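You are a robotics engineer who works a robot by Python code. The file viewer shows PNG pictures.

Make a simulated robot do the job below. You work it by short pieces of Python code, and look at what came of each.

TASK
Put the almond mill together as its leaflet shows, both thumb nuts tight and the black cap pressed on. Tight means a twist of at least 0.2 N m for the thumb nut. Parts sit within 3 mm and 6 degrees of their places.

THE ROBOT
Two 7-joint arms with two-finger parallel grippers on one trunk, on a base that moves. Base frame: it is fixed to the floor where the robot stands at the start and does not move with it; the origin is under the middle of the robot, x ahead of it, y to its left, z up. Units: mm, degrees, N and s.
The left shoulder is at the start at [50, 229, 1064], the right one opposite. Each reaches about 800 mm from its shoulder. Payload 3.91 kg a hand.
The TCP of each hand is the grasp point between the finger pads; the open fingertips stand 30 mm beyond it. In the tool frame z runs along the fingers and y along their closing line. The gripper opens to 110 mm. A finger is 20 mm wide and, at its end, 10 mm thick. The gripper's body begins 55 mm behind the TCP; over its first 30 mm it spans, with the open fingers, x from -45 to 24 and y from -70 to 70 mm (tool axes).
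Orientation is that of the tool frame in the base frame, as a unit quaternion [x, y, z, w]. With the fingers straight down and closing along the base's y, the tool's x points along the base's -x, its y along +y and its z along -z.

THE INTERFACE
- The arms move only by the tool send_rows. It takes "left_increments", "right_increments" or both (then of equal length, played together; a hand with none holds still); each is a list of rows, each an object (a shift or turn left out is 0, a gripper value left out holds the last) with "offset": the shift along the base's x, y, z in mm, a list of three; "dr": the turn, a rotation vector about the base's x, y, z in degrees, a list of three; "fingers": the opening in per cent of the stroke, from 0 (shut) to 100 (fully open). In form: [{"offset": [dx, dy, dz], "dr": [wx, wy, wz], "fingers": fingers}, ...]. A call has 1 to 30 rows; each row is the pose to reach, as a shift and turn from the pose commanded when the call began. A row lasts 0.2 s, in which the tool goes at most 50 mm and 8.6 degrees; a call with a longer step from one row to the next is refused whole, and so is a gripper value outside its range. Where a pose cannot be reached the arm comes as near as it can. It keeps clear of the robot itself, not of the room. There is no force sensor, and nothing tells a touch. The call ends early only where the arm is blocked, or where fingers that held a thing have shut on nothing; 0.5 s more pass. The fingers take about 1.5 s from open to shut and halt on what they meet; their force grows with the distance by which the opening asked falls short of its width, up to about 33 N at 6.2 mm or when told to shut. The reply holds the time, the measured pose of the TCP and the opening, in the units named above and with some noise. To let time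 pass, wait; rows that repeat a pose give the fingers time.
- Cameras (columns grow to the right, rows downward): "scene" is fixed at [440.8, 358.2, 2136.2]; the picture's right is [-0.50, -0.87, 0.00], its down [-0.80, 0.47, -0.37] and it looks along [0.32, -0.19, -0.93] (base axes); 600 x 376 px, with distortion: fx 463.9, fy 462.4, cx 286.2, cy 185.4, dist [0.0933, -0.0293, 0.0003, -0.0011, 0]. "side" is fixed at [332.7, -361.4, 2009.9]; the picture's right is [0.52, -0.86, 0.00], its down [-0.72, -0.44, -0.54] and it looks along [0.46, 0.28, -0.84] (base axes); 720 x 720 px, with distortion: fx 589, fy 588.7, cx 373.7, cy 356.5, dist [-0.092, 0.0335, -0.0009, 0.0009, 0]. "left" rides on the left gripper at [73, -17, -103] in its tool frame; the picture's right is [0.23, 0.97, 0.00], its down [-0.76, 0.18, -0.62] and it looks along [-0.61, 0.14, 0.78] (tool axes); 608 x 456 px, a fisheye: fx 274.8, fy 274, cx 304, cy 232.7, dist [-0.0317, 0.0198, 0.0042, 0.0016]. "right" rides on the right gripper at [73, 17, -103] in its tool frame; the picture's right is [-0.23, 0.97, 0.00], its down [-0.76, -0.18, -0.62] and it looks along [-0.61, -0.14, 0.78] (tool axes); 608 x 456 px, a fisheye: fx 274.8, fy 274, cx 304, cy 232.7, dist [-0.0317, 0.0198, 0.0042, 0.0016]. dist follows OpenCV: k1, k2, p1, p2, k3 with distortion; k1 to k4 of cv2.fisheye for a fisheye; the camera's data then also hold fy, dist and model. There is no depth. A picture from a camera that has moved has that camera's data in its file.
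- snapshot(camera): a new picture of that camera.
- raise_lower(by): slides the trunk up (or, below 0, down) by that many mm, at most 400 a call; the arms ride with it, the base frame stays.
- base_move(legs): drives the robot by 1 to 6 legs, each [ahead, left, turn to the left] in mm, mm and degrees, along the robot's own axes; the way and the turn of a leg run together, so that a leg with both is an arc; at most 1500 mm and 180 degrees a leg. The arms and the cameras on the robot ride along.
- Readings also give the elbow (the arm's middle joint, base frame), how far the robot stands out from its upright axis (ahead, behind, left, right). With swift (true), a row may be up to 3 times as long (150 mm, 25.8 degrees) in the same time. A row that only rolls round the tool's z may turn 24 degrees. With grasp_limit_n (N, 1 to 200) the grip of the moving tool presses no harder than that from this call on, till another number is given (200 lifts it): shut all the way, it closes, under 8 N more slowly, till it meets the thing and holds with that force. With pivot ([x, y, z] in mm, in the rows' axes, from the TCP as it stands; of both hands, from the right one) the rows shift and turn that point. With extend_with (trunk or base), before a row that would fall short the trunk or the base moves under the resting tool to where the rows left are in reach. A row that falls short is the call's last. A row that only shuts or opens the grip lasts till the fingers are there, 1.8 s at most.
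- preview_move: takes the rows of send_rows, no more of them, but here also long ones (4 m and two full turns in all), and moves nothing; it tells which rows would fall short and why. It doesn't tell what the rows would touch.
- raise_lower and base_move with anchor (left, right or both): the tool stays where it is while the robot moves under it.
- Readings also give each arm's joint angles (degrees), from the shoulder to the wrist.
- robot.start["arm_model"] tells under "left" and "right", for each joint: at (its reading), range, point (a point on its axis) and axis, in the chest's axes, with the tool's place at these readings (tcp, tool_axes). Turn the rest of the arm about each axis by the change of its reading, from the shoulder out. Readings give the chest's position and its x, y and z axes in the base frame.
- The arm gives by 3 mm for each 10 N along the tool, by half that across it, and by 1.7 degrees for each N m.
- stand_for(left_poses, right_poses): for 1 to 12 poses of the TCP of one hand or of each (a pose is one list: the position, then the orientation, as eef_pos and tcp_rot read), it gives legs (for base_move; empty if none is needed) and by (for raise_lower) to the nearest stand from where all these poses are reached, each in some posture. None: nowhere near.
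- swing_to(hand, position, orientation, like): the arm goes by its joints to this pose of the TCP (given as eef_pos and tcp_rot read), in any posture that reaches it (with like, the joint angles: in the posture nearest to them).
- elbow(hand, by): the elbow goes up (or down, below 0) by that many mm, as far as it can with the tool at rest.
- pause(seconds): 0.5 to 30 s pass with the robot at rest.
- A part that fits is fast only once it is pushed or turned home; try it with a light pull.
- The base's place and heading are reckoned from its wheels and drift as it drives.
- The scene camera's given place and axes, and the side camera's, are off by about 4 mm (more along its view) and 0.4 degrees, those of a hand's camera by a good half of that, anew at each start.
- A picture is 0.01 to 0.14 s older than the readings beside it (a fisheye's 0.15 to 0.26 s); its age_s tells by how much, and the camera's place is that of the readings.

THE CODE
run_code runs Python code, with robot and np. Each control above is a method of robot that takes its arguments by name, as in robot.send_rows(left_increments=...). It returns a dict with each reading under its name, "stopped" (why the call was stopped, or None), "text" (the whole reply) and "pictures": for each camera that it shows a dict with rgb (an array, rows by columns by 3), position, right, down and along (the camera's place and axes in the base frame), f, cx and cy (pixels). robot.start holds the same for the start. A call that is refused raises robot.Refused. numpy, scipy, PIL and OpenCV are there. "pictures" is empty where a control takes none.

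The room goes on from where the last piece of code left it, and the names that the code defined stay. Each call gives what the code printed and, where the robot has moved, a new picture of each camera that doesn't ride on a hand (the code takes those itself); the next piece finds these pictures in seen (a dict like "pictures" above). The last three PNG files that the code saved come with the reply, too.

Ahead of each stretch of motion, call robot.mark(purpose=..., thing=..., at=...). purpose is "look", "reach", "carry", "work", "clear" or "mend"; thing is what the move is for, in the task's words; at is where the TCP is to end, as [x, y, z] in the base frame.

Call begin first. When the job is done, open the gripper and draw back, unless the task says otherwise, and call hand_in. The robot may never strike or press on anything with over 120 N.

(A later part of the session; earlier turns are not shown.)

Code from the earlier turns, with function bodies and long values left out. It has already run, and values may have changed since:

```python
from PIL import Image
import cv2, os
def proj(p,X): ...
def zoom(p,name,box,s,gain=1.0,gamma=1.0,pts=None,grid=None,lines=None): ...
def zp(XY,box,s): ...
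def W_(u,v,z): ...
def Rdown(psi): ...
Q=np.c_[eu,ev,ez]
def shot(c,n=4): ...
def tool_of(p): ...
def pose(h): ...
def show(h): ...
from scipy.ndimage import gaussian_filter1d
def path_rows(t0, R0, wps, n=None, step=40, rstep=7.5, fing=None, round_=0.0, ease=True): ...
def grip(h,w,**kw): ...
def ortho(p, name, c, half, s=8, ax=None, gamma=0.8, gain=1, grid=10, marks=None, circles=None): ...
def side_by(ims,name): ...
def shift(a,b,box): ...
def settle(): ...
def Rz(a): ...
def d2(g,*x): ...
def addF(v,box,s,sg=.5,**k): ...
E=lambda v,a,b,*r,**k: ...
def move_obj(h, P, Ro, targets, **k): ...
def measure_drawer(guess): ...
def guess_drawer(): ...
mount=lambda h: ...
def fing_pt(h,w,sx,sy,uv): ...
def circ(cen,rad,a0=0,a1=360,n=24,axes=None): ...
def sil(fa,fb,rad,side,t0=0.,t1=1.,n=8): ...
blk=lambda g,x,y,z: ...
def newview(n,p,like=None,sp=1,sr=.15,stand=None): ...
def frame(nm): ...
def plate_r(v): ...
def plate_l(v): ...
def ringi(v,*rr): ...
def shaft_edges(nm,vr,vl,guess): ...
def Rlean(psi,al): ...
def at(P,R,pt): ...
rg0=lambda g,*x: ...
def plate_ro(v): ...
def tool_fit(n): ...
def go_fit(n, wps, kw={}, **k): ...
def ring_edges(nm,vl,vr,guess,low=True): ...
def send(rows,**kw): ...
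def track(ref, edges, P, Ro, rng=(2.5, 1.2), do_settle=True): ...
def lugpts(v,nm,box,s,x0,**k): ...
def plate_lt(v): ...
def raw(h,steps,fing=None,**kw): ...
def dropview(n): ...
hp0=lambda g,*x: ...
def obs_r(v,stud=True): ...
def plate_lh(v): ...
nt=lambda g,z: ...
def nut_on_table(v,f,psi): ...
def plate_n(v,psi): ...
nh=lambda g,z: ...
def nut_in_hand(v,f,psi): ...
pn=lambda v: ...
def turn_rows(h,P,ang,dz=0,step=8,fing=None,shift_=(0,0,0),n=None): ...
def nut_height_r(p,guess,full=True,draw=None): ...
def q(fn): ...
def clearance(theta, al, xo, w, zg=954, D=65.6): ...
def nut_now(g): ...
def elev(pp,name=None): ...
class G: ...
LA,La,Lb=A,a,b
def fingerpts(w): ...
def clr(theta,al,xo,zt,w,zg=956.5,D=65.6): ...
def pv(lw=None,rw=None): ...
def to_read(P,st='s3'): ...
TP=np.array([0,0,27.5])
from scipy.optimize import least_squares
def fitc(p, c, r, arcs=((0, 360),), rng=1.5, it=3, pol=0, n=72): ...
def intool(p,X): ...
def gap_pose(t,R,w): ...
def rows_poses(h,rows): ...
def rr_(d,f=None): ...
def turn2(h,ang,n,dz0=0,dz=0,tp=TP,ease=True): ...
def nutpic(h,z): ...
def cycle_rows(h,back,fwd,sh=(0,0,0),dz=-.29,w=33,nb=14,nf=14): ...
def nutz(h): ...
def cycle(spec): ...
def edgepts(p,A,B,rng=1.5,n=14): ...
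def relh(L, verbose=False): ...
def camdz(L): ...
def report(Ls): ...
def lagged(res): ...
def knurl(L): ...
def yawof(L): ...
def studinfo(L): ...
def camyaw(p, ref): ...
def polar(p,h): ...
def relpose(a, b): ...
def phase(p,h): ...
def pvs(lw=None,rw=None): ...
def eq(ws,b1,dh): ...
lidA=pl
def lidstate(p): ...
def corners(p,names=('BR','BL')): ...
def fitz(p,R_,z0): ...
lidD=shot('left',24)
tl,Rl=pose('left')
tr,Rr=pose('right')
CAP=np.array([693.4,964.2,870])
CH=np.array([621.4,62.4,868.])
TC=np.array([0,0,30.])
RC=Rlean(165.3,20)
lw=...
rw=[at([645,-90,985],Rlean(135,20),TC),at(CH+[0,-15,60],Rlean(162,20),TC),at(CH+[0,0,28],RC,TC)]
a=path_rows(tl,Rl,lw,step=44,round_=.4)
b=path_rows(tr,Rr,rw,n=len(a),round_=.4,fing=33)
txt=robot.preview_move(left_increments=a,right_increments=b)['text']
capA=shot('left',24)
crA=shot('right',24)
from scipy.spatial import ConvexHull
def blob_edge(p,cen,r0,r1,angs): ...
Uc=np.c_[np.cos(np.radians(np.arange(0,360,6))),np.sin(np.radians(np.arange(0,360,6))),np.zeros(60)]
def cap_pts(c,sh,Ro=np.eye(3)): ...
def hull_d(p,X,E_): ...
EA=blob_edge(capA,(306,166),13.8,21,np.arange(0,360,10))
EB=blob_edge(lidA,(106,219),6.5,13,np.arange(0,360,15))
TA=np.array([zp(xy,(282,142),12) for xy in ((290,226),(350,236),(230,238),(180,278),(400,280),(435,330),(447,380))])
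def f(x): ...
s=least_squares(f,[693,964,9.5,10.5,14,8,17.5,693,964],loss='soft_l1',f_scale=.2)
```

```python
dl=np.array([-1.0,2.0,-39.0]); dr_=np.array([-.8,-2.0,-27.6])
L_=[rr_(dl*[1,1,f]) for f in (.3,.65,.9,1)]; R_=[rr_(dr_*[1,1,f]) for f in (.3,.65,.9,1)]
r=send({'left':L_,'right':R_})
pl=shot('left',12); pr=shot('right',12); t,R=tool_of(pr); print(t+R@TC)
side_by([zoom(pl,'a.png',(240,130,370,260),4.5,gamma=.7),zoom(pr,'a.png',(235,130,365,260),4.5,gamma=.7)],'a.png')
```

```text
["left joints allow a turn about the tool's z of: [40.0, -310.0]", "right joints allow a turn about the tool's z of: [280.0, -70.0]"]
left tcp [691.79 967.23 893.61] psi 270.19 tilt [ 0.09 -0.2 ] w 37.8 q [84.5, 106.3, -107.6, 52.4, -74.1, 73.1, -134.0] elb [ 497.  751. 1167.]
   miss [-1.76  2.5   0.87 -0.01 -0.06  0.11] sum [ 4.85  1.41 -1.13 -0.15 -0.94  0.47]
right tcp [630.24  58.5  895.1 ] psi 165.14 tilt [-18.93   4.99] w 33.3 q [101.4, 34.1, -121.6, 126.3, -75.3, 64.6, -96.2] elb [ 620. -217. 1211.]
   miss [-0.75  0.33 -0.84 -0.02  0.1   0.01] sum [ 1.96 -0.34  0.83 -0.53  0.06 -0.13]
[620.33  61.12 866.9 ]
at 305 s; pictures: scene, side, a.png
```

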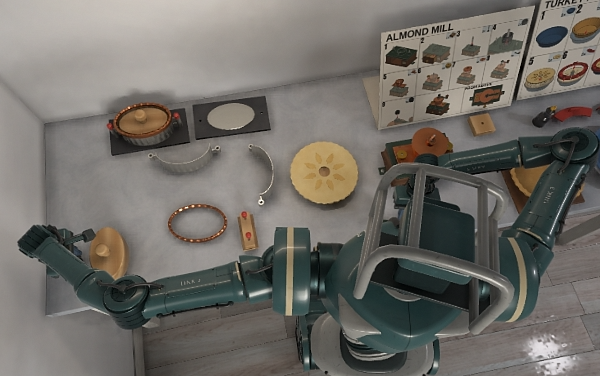

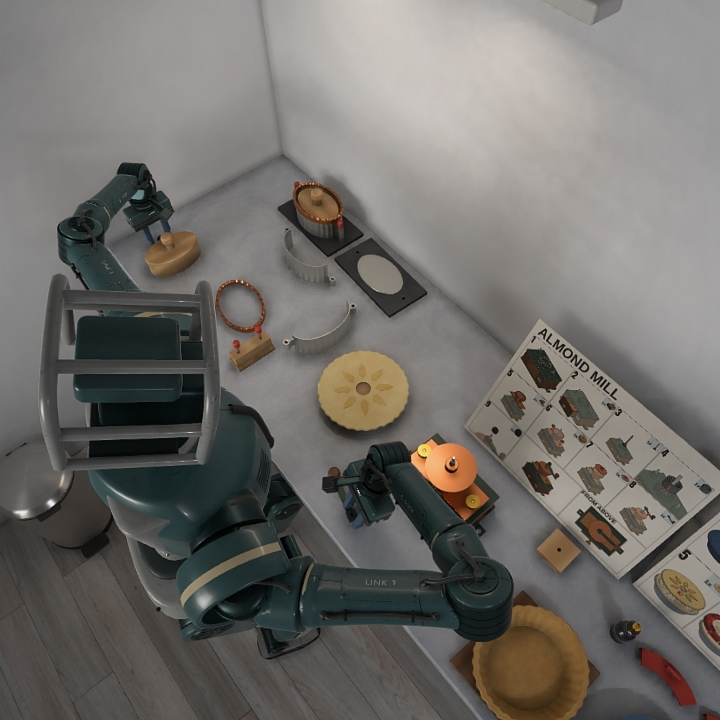

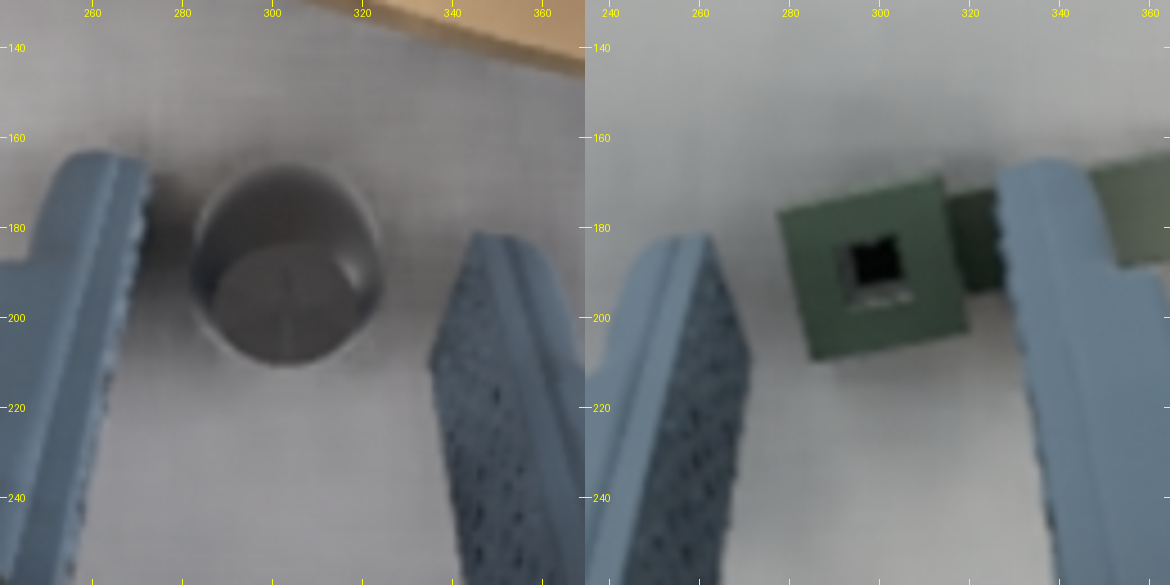

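```python
send({h:[{'fingers':0}] for h in ('left','right')})
capB=shot('left',24); crB=shot('right',24)
side_by([zoom(capB,'a.png',(265,150,345,230),7.5,gamma=.6),zoom(crB,'a.png',(260,150,340,230),7.5,gamma=.6)],'a.png')
ortho(crB,'b.png',[630,95,870.3],(55,25),s=11,grid=5,gamma=.6)
```

```text
["left joints allow a turn about the tool's z of: [40.0, -310.0]", "right joints allow a turn about the tool's z of: [280.0, -70.0]"]
left tcp [691.8  967.23 893.62] psi 270.19 tilt [ 0.09 -0.2 ] w 20.4 q [84.5, 106.3, -107.6, 52.4, -74.1, 73.1, -134.0] elb [ 497.  751. 1167.]
   miss [ 0.01  0.    0.    0.   -0.    0.  ] sum [ 4.86  1.42 -1.13 -0.15 -0.94  0.47]
right tcp [630.24  58.53 895.29] psi 165.15 tilt [-18.93   5.  ] w 19.6 q [101.4, 34.2, -121.6, 126.3, -75.3, 64.6, -96.2] elb [ 621. -219. 1209.]
   miss [0.   0.03 0.19 0.01 0.   0.01] sum [ 1.96 -0.3   1.02 -0.51  0.06 -0.13]
at 306 s; pictures: scene, side, a.png, b.png
```

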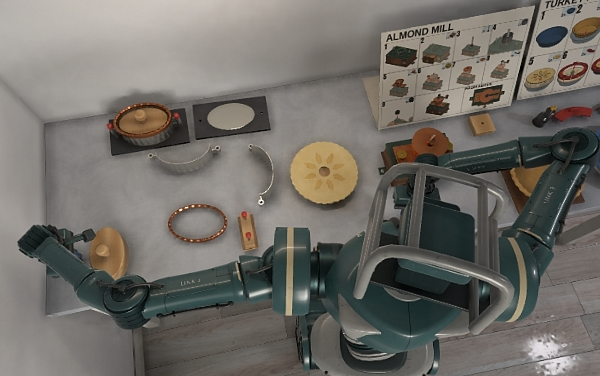

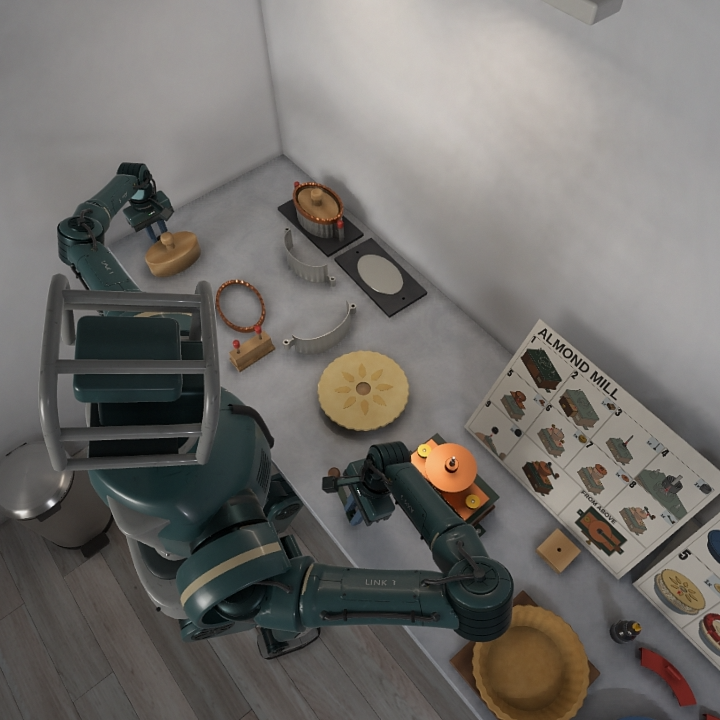

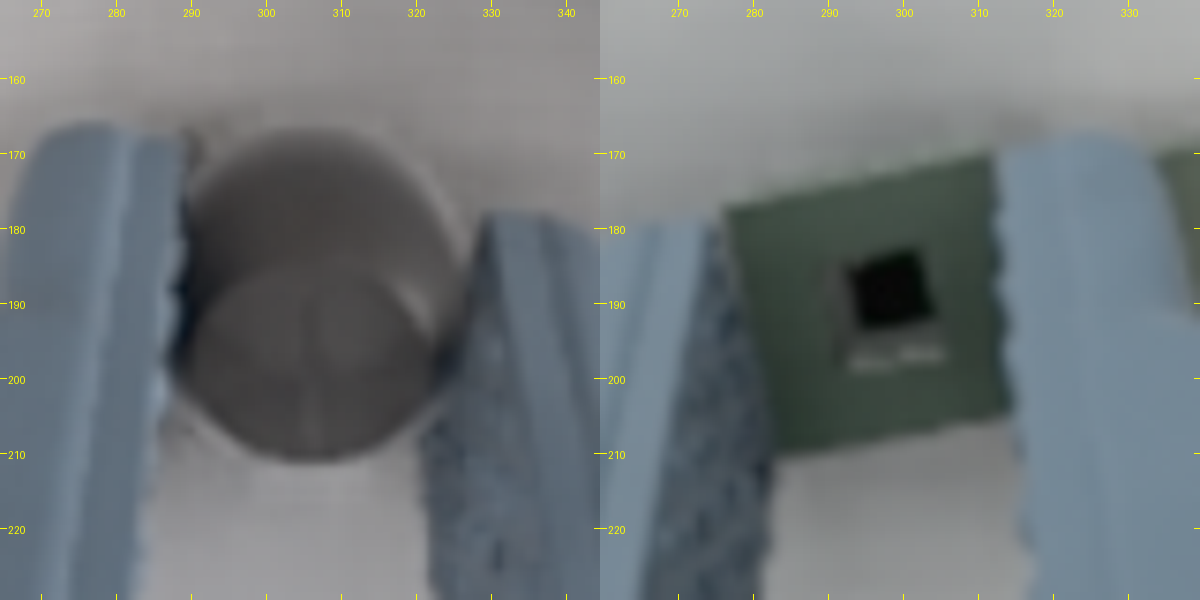

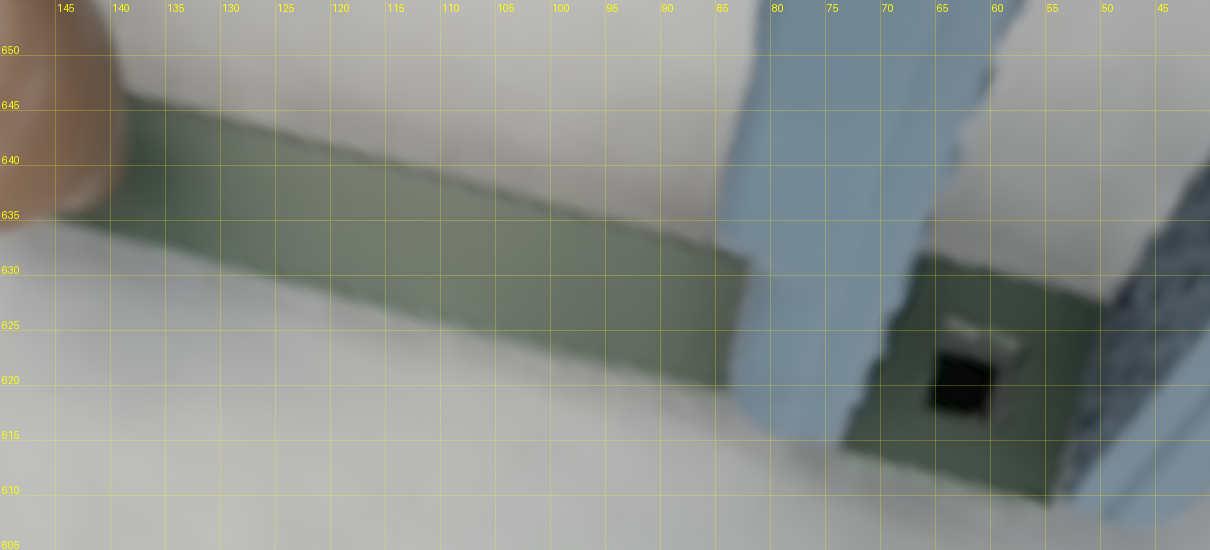

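```python
tl,Rl=pose('left'); tr,Rr=pose('right'); R_cap=Rl.copy(); R_cr=Rr.copy(); t_cr=tr.copy(); t_cap=tl.copy()
KT=intool(crB,[620.9,61.3,870.3]); print(KT)
Rf=Rz(-90.25-74.9)@R_cr; M4=np.array([792.7,-18.6,0])
rw=[(tr+[0,0,45],Rz(-4)@R_cr),at([645,58,1010],Rz(-40)@R_cr,KT),at([690,40,1078],Rz(-88)@R_cr,KT),at(M4+[-40,8,1076],Rz(-150)@R_cr,KT),at(M4+[-17,0,1064],Rf,KT)]
lw=[(tl+[0,0,105],Rl),(tl+[10,-40,160],Rl),((790,560,1095),Rz(-12)@Rl),((800,330,1105),Rz(-20)@Rl)]
b=path_rows(tr,Rr,rw,step=30,rstep=7.9,round_=.4); a=path_rows(tl,Rl,lw,n=len(b),round_=.3); print(len(b))
print((tl+np.array([Q.T@r_['offset'] for r_ in a]))[:8])
txt=robot.preview_move(left_increments=a,right_increments=b)['text']; print(txt)
if txt.startswith('every') and len(a)<=30:
    robot.mark(purpose='carry',thing='crank',at=W_(*at(M4+[0,0,1036],Rf,KT)[0]).tolist())
    send({'left':a,'right':b}); settle(); pl=shot('left',12); pr=shot('right',24); t,R=tool_of(pr); K=t+R@KT; print(K,pr['position'])
    zoom(pr,'a.png',(130,20,480,330),3.2,gamma=.7)
    print('crank slip',shift(crB,pr,(283,180,310,204)),'cap slip',shift(capB,pl,(290,172,322,205)))
    side_by([ortho(pr,None,M4+[0,0,1036],12,s=24,grid=2,gamma=.7),ortho(pr,None,K,12,s=24,grid=2,gamma=.6)],'b.png')
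```

```text
[ 0.62  0.29 26.81]
24
[[ 691.8   967.23  905.98]
 [ 691.8   967.23  932.47]
 [ 691.8   967.22  967.78]
 [ 692.87  962.93 1001.63]
 [ 697.59  944.05 1030.45]
 [ 703.48  920.17 1052.74]
 [ 711.48  886.91 1058.16]
 [ 719.68  852.77 1062.01]]
every row is in reach
["left joints allow a turn about the tool's z of: [150.0, -200.0]", "right joints allow a turn about the tool's z of: [120.0, -230.0]"]
left tcp [ 797.74  327.35 1105.65] psi 250.06 tilt [ 0.1  -0.21] w 20.4 q [100.8, 49.3, -76.2, 118.6, -73.0, 105.5, -25.0] elb [ 754.  612. 1209.]
   miss [-2.26 -2.65  0.65  0.01 -0.08 -0.13] sum [ 2.6  -1.23 -0.49 -0.13 -1.02  0.33]
right tcp [ 767.98  -18.19 1090.9 ] psi 0.13 tilt [19.58  0.1 ] w 19.4 q [140.8, 44.1, -126.0, 124.2, -76.6, 63.4, 58.1] elb [ 507. -241. 1340.]
   miss [2.02 0.13 1.91 0.04 0.   0.15] sum [ 3.98 -0.17  2.94 -0.47  0.06  0.02]
[ 777.56  -18.54 1065.73] [ 800.62  -38.15 1212.1 ]
Traceback (most recent call last):
  File "code141", line 13, in <module>
    print('crank slip',shift(crB,pr,(283,180,310,204)),'cap slip',shift(capB,pl,(290,172,322,205)))
                       ~~~~~^^^^^^^^^^^^^^^^^^^^^^^^^^
  File "code18", line 7, in shift
    return cv2.findTransformECC(A,Bb,np.eye(2,3,dtype=np.float32),cv2.MOTION_TRANSLATION,(3,100,1e-6),None,3)[1][:,2]
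           ~~~~~~~~~~~~~~~~~~~~^^^^^^^^^^^^^^^^^^^^^^^^^^^^^^^^^^^^^^^^^^^^^^^^^^^^^^^^^^^^^^^^^^^^^^^^^^^^^^
cv2.error: OpenCV(4.12.0) /io/opencv/modules/video/src/ecc.cpp:589: error: (-7:Iterations do not converge) The algorithm stopped before its convergence. The correlation is going to be minimized. Images may be uncorrelated or non-overlapped in function 'findTransformECC'
at 311 s; pictures: scene, side, a.png
```

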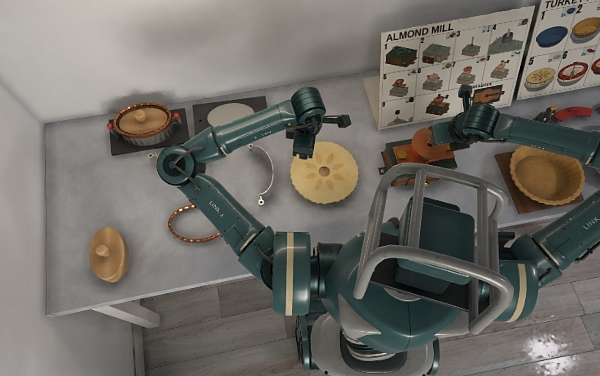

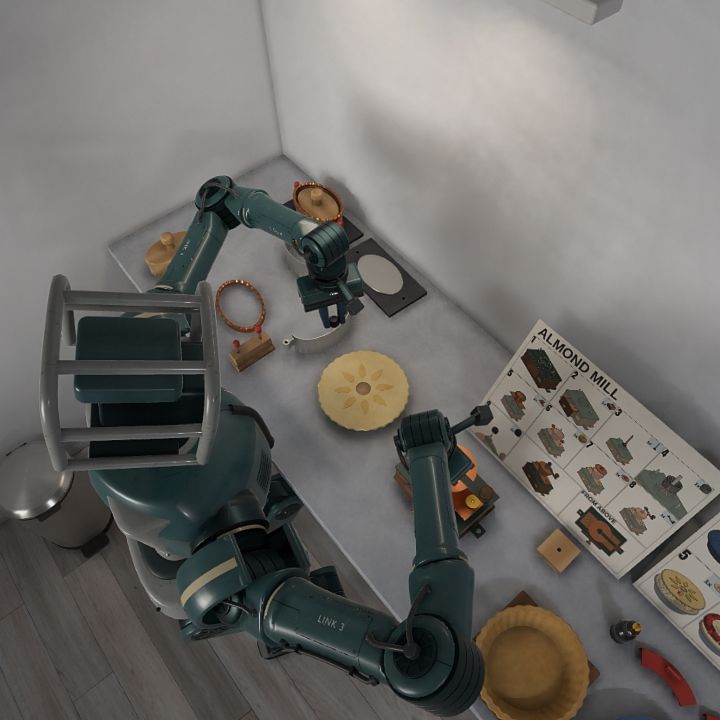

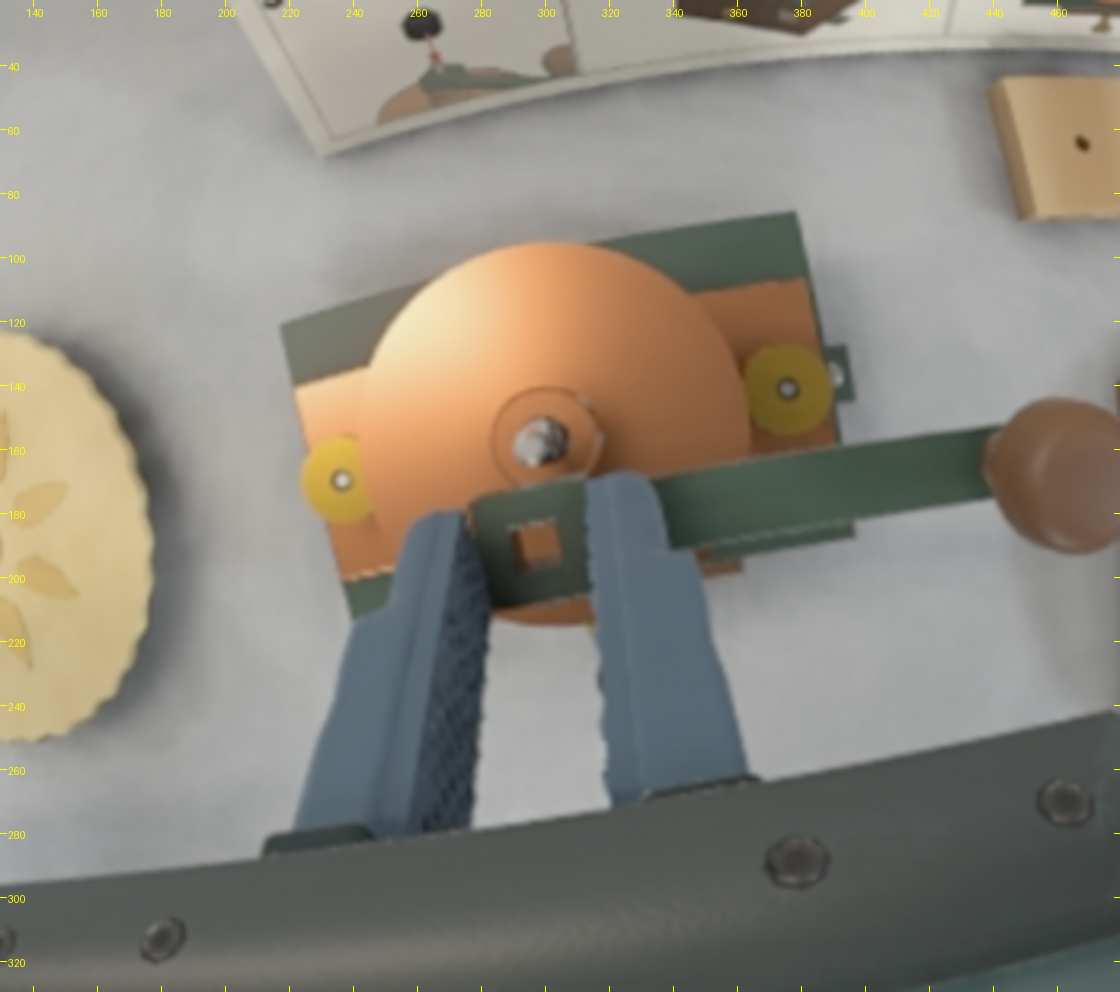

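```python
crC=pr
o=Image.new('RGB',(1200,800)); o.paste(zoom(crB,'a.png',(260,135,500,215),5,gamma=.6),(0,0)); o.paste(zoom(crC,'a.png',(260,135,500,215),5,gamma=.6),(0,400)); o.save('a.png')
side_by([ortho(pr,None,M4+[0,0,1036],12,s=24,grid=2,gamma=.9),ortho(pr,None,K,12,s=24,grid=2,gamma=.6)],'b.png')
side_by([zoom(capB,'c.png',(265,150,345,230),7.5,gamma=.6),zoom(pl,'c.png',(265,150,345,230),7.5,gamma=.6)],'c.png')
```

```text
at 311 s; pictures: a.png, b.png, c.png
```

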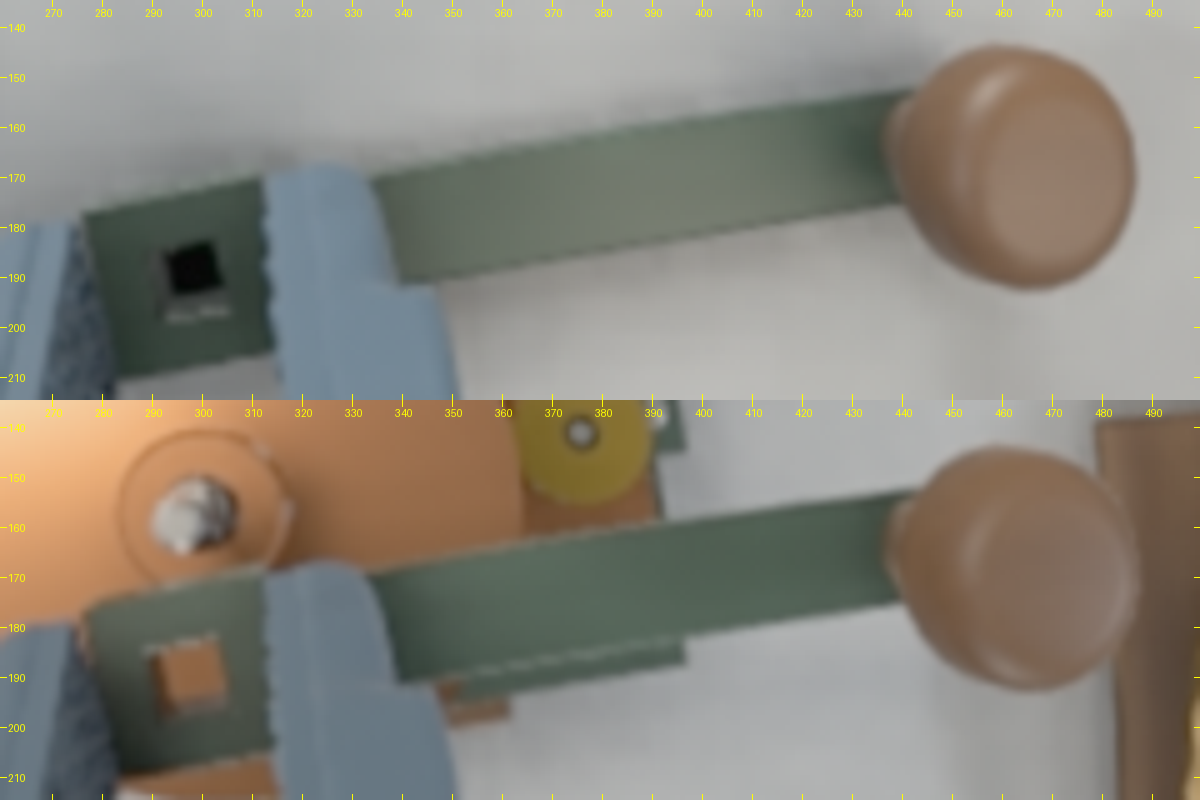

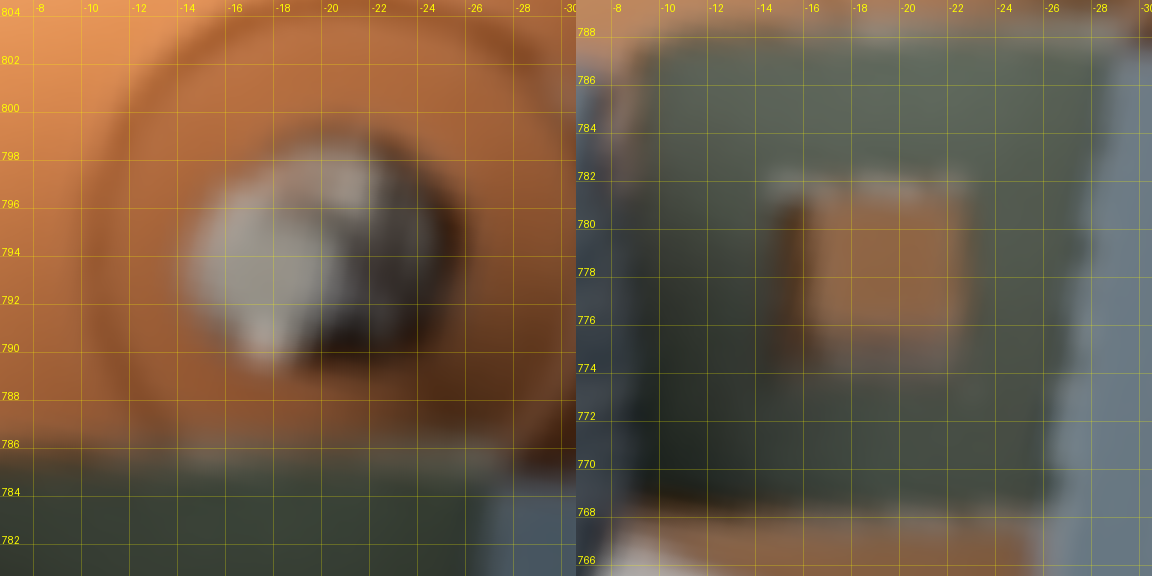

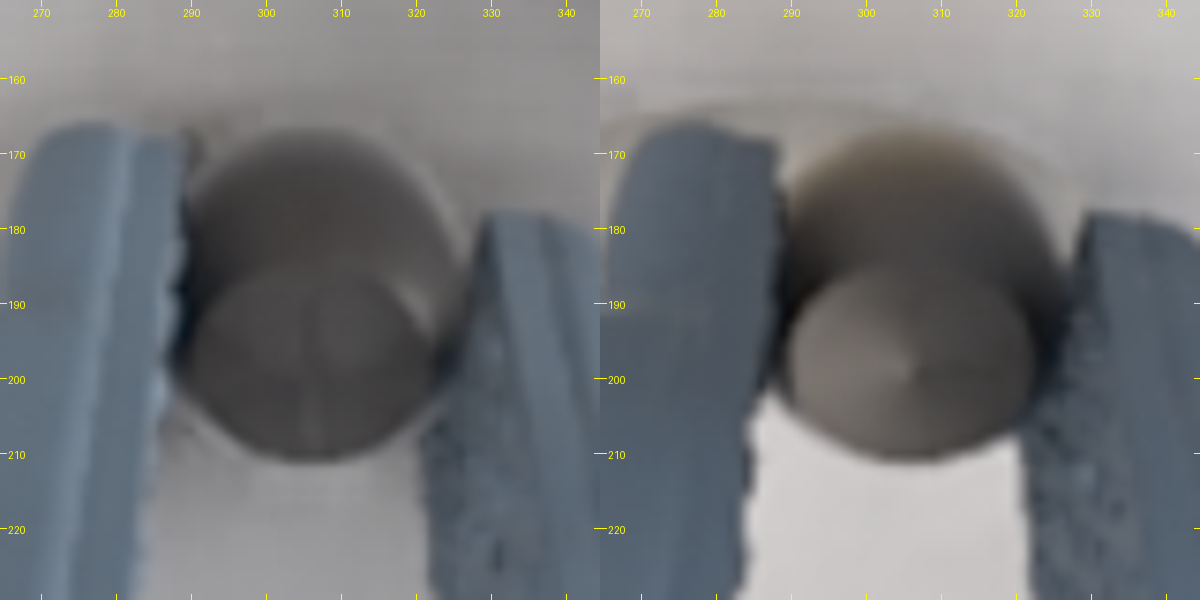

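```python
KT=intool(crC,[777.9,-18.6,K[2]])
def millpos(p,arcs=((-110,110),)):
    c,r,e,k=fitc(p,M4+[1,0,1005.3],46.9,arcs=arcs,rng=3,n=144); dz=(p['position'][2]-1005.3)*(1-46.88/r); c2=c+(p['position']-c)*dz/(p['position'][2]-1005.3)
    return c2,round(r,2),round(e,2)
print(millpos(crC),fitc(crC,M4+[1.3,-.3,1022.3],11.2,arcs=((-120,120),),rng=.8,pol=-1))
d=np.array([16.2,-.4,0])
raw('right',[d*.45+[0,0,-1],d*.9+[0,0,-2],d+[0,0,-4],d+[0,0,-7],d+[0,0,-11],d+[0,0,-15.5]])
def crstate(p):
    t,R=tool_of(p); K=t+R@KT; m=millpos(p); print('hub',K,'lid',m,'hub-lid',K-m[0],'axis',(R@R_cr.T@[0,0,1])*57.3); return K,m[0]
pr=shot('right',24); K,m=crstate(pr)
side_by([ortho(pr,None,[K[0],K[1],m[2]+42.7],8,s=36,grid=1,gamma=.7),zoom(pr,'a.png',(260,135,500,215),2.6,gamma=.6)],'a.png')
```

```text
(array([ 793.78,  -19.44, 1005.48]), np.float64(46.92), 0.1) (array([ 792.83,  -19.92, 1022.3 ]), np.float64(11.343886104157342), 0.09266615120594679, 35)
["right joints allow a turn about the tool's z of: [120.0, -230.0]"]
right tcp [ 783.5   -19.2  1074.11] psi 0.18 tilt [19.53  0.05] w 19.4 q [137.4, 42.4, -126.7, 121.8, -79.0, 61.3, 58.0] elb [ 524. -235. 1332.]
   miss [-0.53 -0.47 -1.12 -0.08  0.02 -0.06] sum [ 3.45 -0.65  1.82 -0.55  0.08 -0.04]
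hub [ 793.57  -19.52 1049.11] lid (array([ 793.53,  -20.18, 1000.76]), np.float64(45.79), 0.1) hub-lid [ 0.04  0.66 48.36] axis [ 0.05  0.02 57.3 ]
at 313 s; pictures: scene, side, a.png
```

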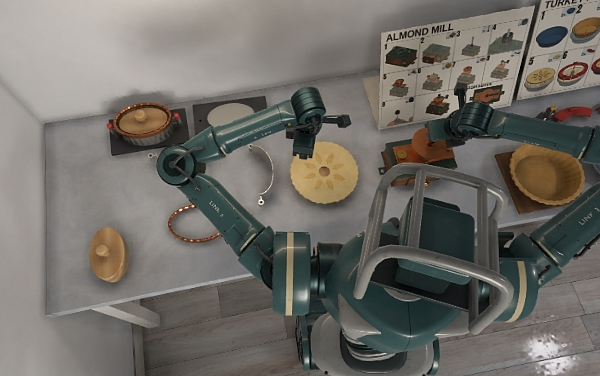

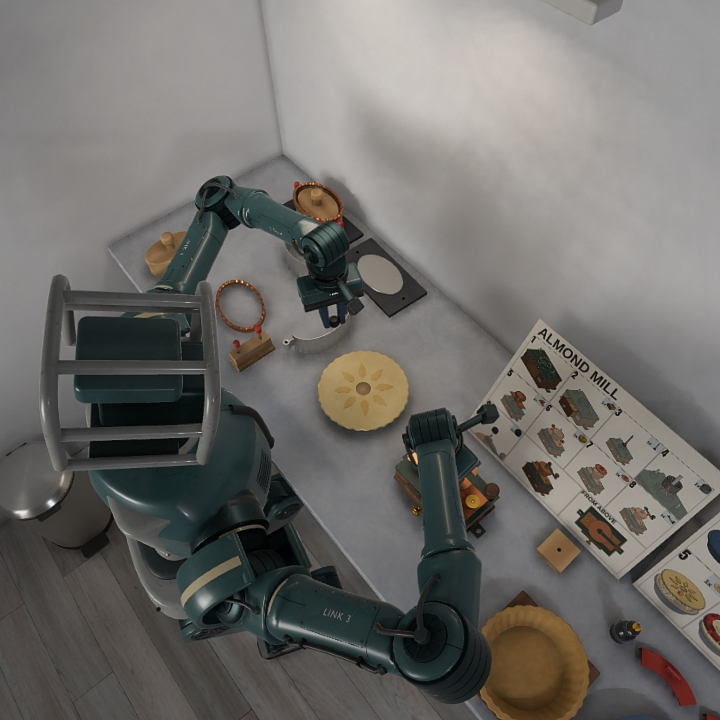

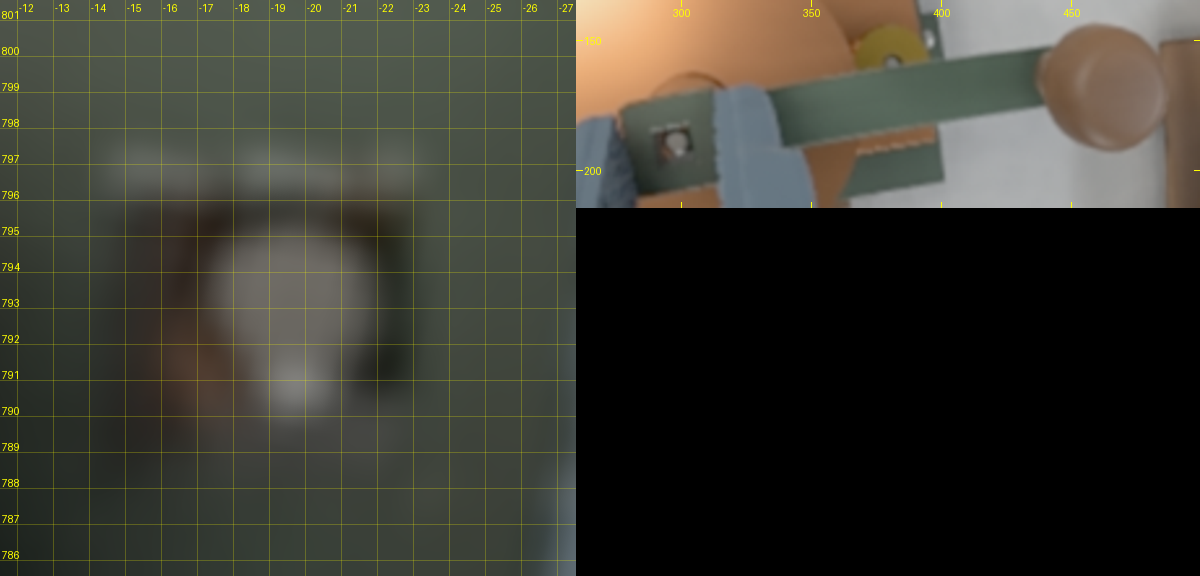

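```python
raw('right',[(-.2,-.1,-2),(-.2,-.1,-4.5),(-.2,-.1,-7)]); settle()
pr=shot('right',24); K,m=crstate(pr)
side_by([ortho(pr,None,[K[0],K[1],m[2]+42.7],8,s=36,grid=1,gamma=.7),zoom(pr,'a.png',(260,135,500,215),2.6,gamma=.6)],'a.png')
```

```text
["right joints allow a turn about the tool's z of: [120.0, -230.0]"]
right tcp [ 783.02  -18.21 1067.56] psi 0.26 tilt [19.51  0.2 ] w 19.4 q [134.2, 43.7, -124.1, 122.3, -81.5, 63.0, 59.2] elb [ 528. -244. 1319.]
   miss [-0.28  1.08  0.45  0.11  0.03  0.13] sum [ 3.17  0.44  2.27 -0.44  0.1   0.09]
hub [ 792.96  -18.5  1042.46] lid (array([ 793.3 ,  -19.02, 1005.03]), np.float64(46.81), 0.09) hub-lid [-0.33  0.52 37.43] axis [ 0.08 -0.09 57.3 ]
at 314 s; pictures: scene, side, a.png
```

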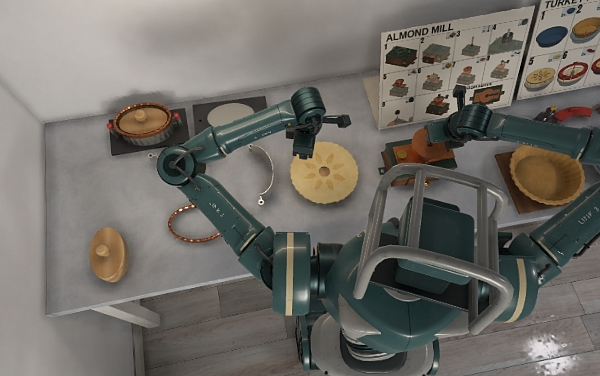

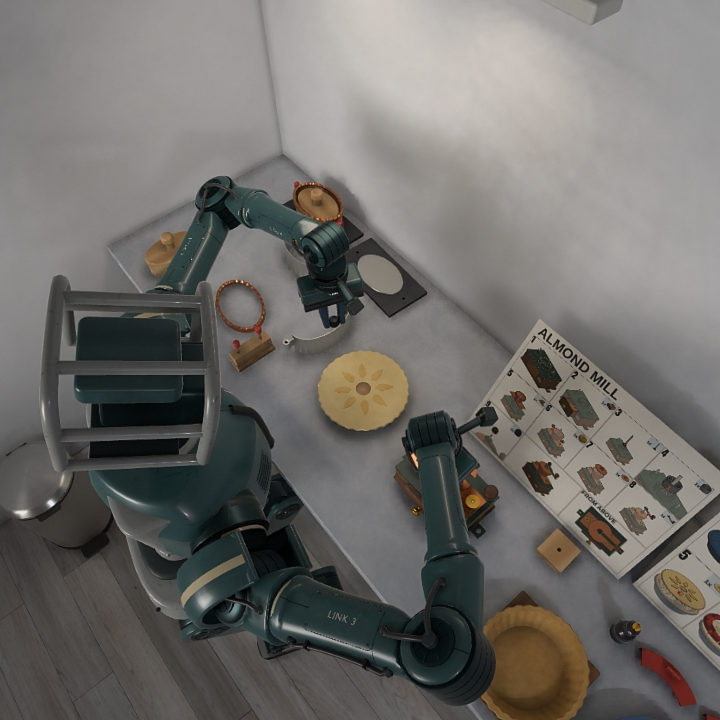

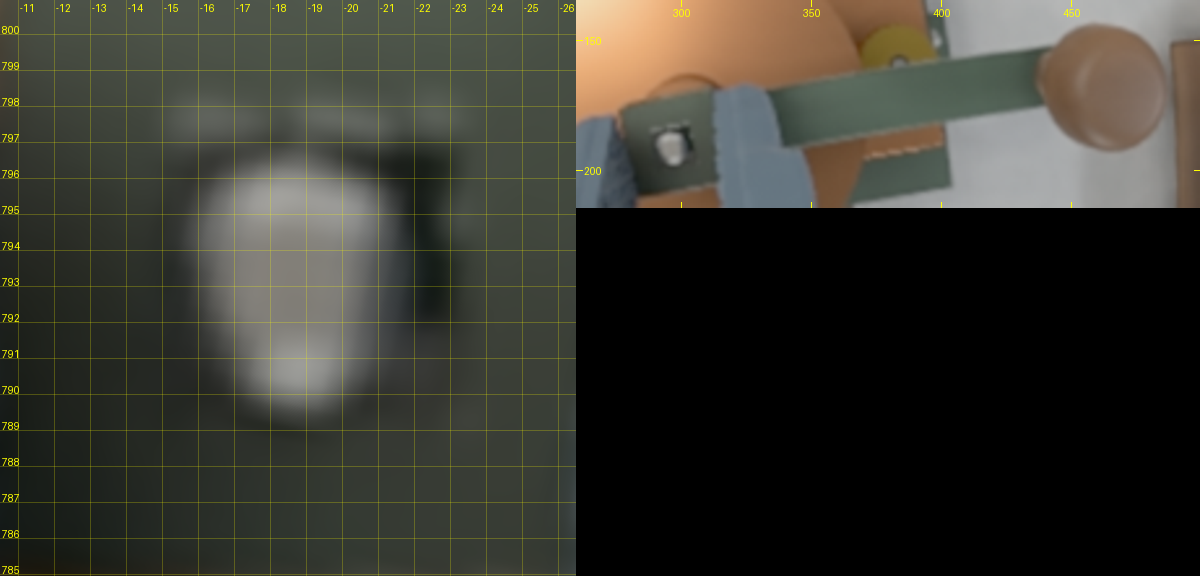

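```python
raw('right',[(.15,-.2,-3),(.15,-.2,-6),(.15,-.2,-8.3)]); settle()
pr=shot('right',24); K,m=crstate(pr)
side_by([ortho(pr,None,[K[0],K[1],m[2]+42.7],8,s=36,grid=1,gamma=.7),zoom(pr,'a.png',(260,135,500,215),2.6,gamma=.6)],'a.png')
```

```text
["right joints allow a turn about the tool's z of: [110.0, -230.0]"]
right tcp [ 783.51  -19.34 1059.23] psi 0.13 tilt [19.5   0.05] w 19.4 q [133.4, 43.6, -124.6, 122.7, -82.9, 62.1, 60.0] elb [ 529. -241. 1320.]
   miss [ 0.45 -0.89  0.07 -0.1   0.   -0.17] sum [ 3.62 -0.45  2.34 -0.54  0.11 -0.08]
hub [ 793.34  -19.61 1034.23] lid (array([ 792.97,  -20.21, 1004.33]), np.float64(46.62), 0.1) hub-lid [ 0.37  0.59 29.9 ] axis [ 0.08  0.   57.3 ]
at 316 s; pictures: scene, side, a.png
```

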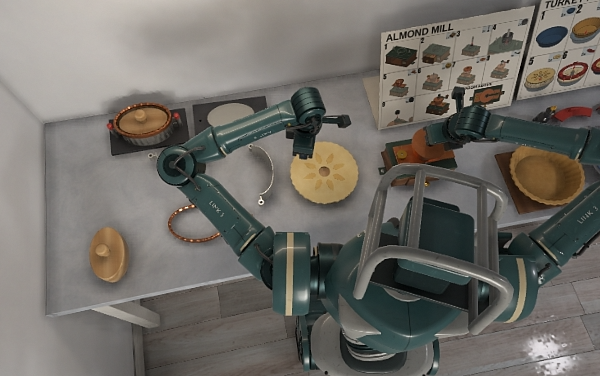

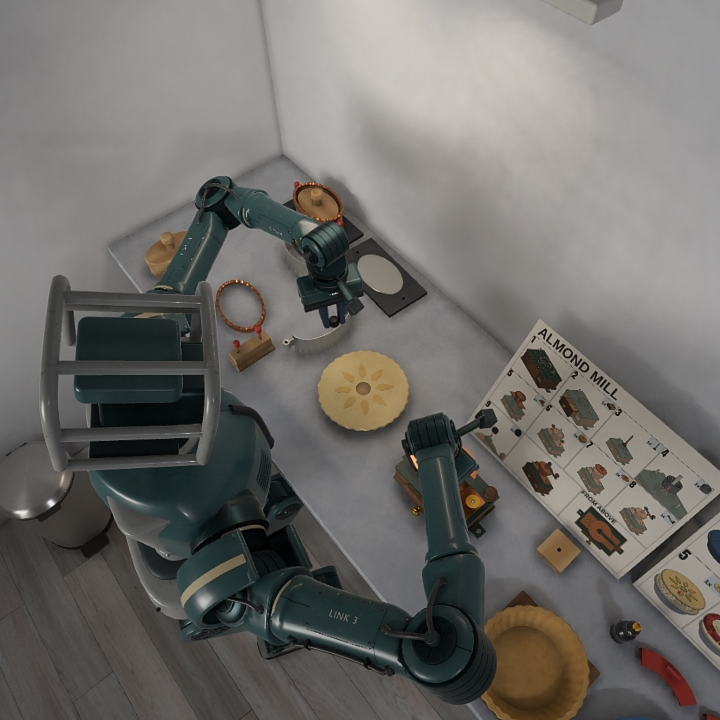

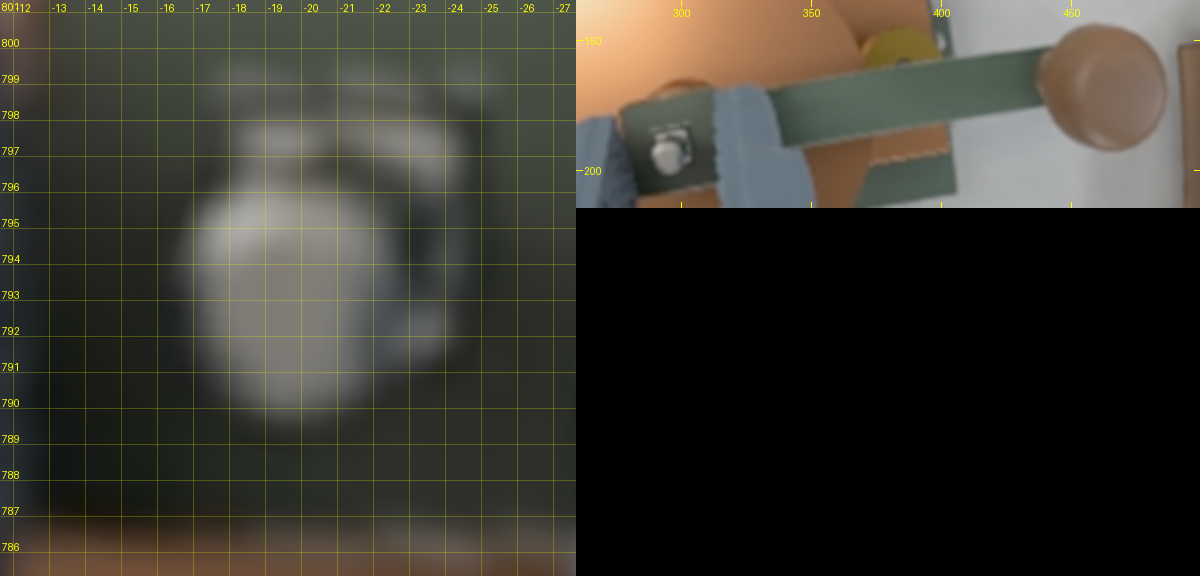

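```python
send({'right':[rr_((0,0,-1.5)),rr_((0,0,-1.5),33)]})
pr=shot('right',12); K,m=crstate(pr); zoom(pr,'c.png',(260,135,500,215),4,gamma=.6)
tl,Rl=pose('left'); tr,Rr=pose('right'); ps_=232; RP=Rz(ps_-270.2)@R_cap; xh=np.array([np.cos(np.radians(ps_)),np.sin(np.radians(ps_)),0])
rw=[(tr+[-22,0,22],Rr),(tr+[-50,-40,30],Rlean(-3,15)),((750,-238,1037),Rdown(-12))]
lw=[((810,120,1102),Rz(-32)@R_cap),(M4+[0,0,1089]-19*xh,RP)]
b=path_rows(tr,Rr,rw,step=32,round_=.3); a=path_rows(tl,Rl,lw,step=34,round_=.4); z_={'offset':[0,0,0],'dr':[0,0,0]}
a=[z_]*4+a; b=b+[b[-1]]*(len(a)-len(b)); print(len(a))
txt=robot.preview_move(left_increments=a,right_increments=b)['text']; print(txt)
if txt.startswith('every'):
    robot.mark(purpose='carry',thing='black cap',at=W_(*(M4+[0,0,1069])).tolist())
    send({'left':a,'right':b}); settle(); pl=shot('left',24); pr=shot('right',24)
    zoom(pl,'a.png',(130,0,480,300),3.2,gamma=.7); uv=proj(pr,M4+[0,0,1045]).astype(int); print(uv); zoom(pr,'b.png',(max(uv[0]-50,0),uv[1]-70,max(uv[0]-50,0)+130,uv[1]+50),8,gamma=.7)
```

```text
["right joints allow a turn about the tool's z of: [110.0, -230.0]"]
right tcp [ 784.55  -17.84 1057.72] psi 0.11 tilt [19.59  0.17] w 32.6 q [133.2, 43.6, -124.8, 122.9, -83.2, 61.9, 60.3] elb [ 534. -239. 1317.]
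   miss [ 1.25  1.45 -0.02  0.12 -0.09  0.02] sum [ 4.87  1.    2.32 -0.42  0.01 -0.06]
hub [ 794.64  -18.11 1032.73] lid (array([ 795.12,  -18.8 , 1004.31]), np.float64(46.61), 0.1) hub-lid [-0.48  0.69 28.42] axis [-0.01 -0.11 57.3 ]
16
every row is in reach
["left joints allow a turn about the tool's z of: [130.0, -220.0]", "right joints allow a turn about the tool's z of: [140.0, -200.0]"]
left tcp [ 806.47   -2.96 1088.85] psi 231.88 tilt [-0.13  0.01] w 20.4 q [102.8, -13.1, -84.9, 58.5, -80.4, 98.3, -42.9] elb [ 763.  288. 1232.]
   miss [ 2.07  0.67 -0.15  0.23  0.08 -0.11] sum [ 4.67 -0.56 -0.64  0.1  -0.95  0.22]
right tcp [ 749.09 -238.58 1037.14] psi 348.24 tilt [0.16 0.04] w 32.8 q [124.7, 67.0, -122.3, 99.5, -77.3, 88.1, 27.7] elb [ 454. -305. 1230.]
   miss [-0.91 -0.58  0.14  0.04 -0.16  0.24] sum [ 3.96  0.42  2.46 -0.38 -0.14  0.17]
[ 42 280]
at 320 s; pictures: scene, side, c.png, a.png, b.png
```

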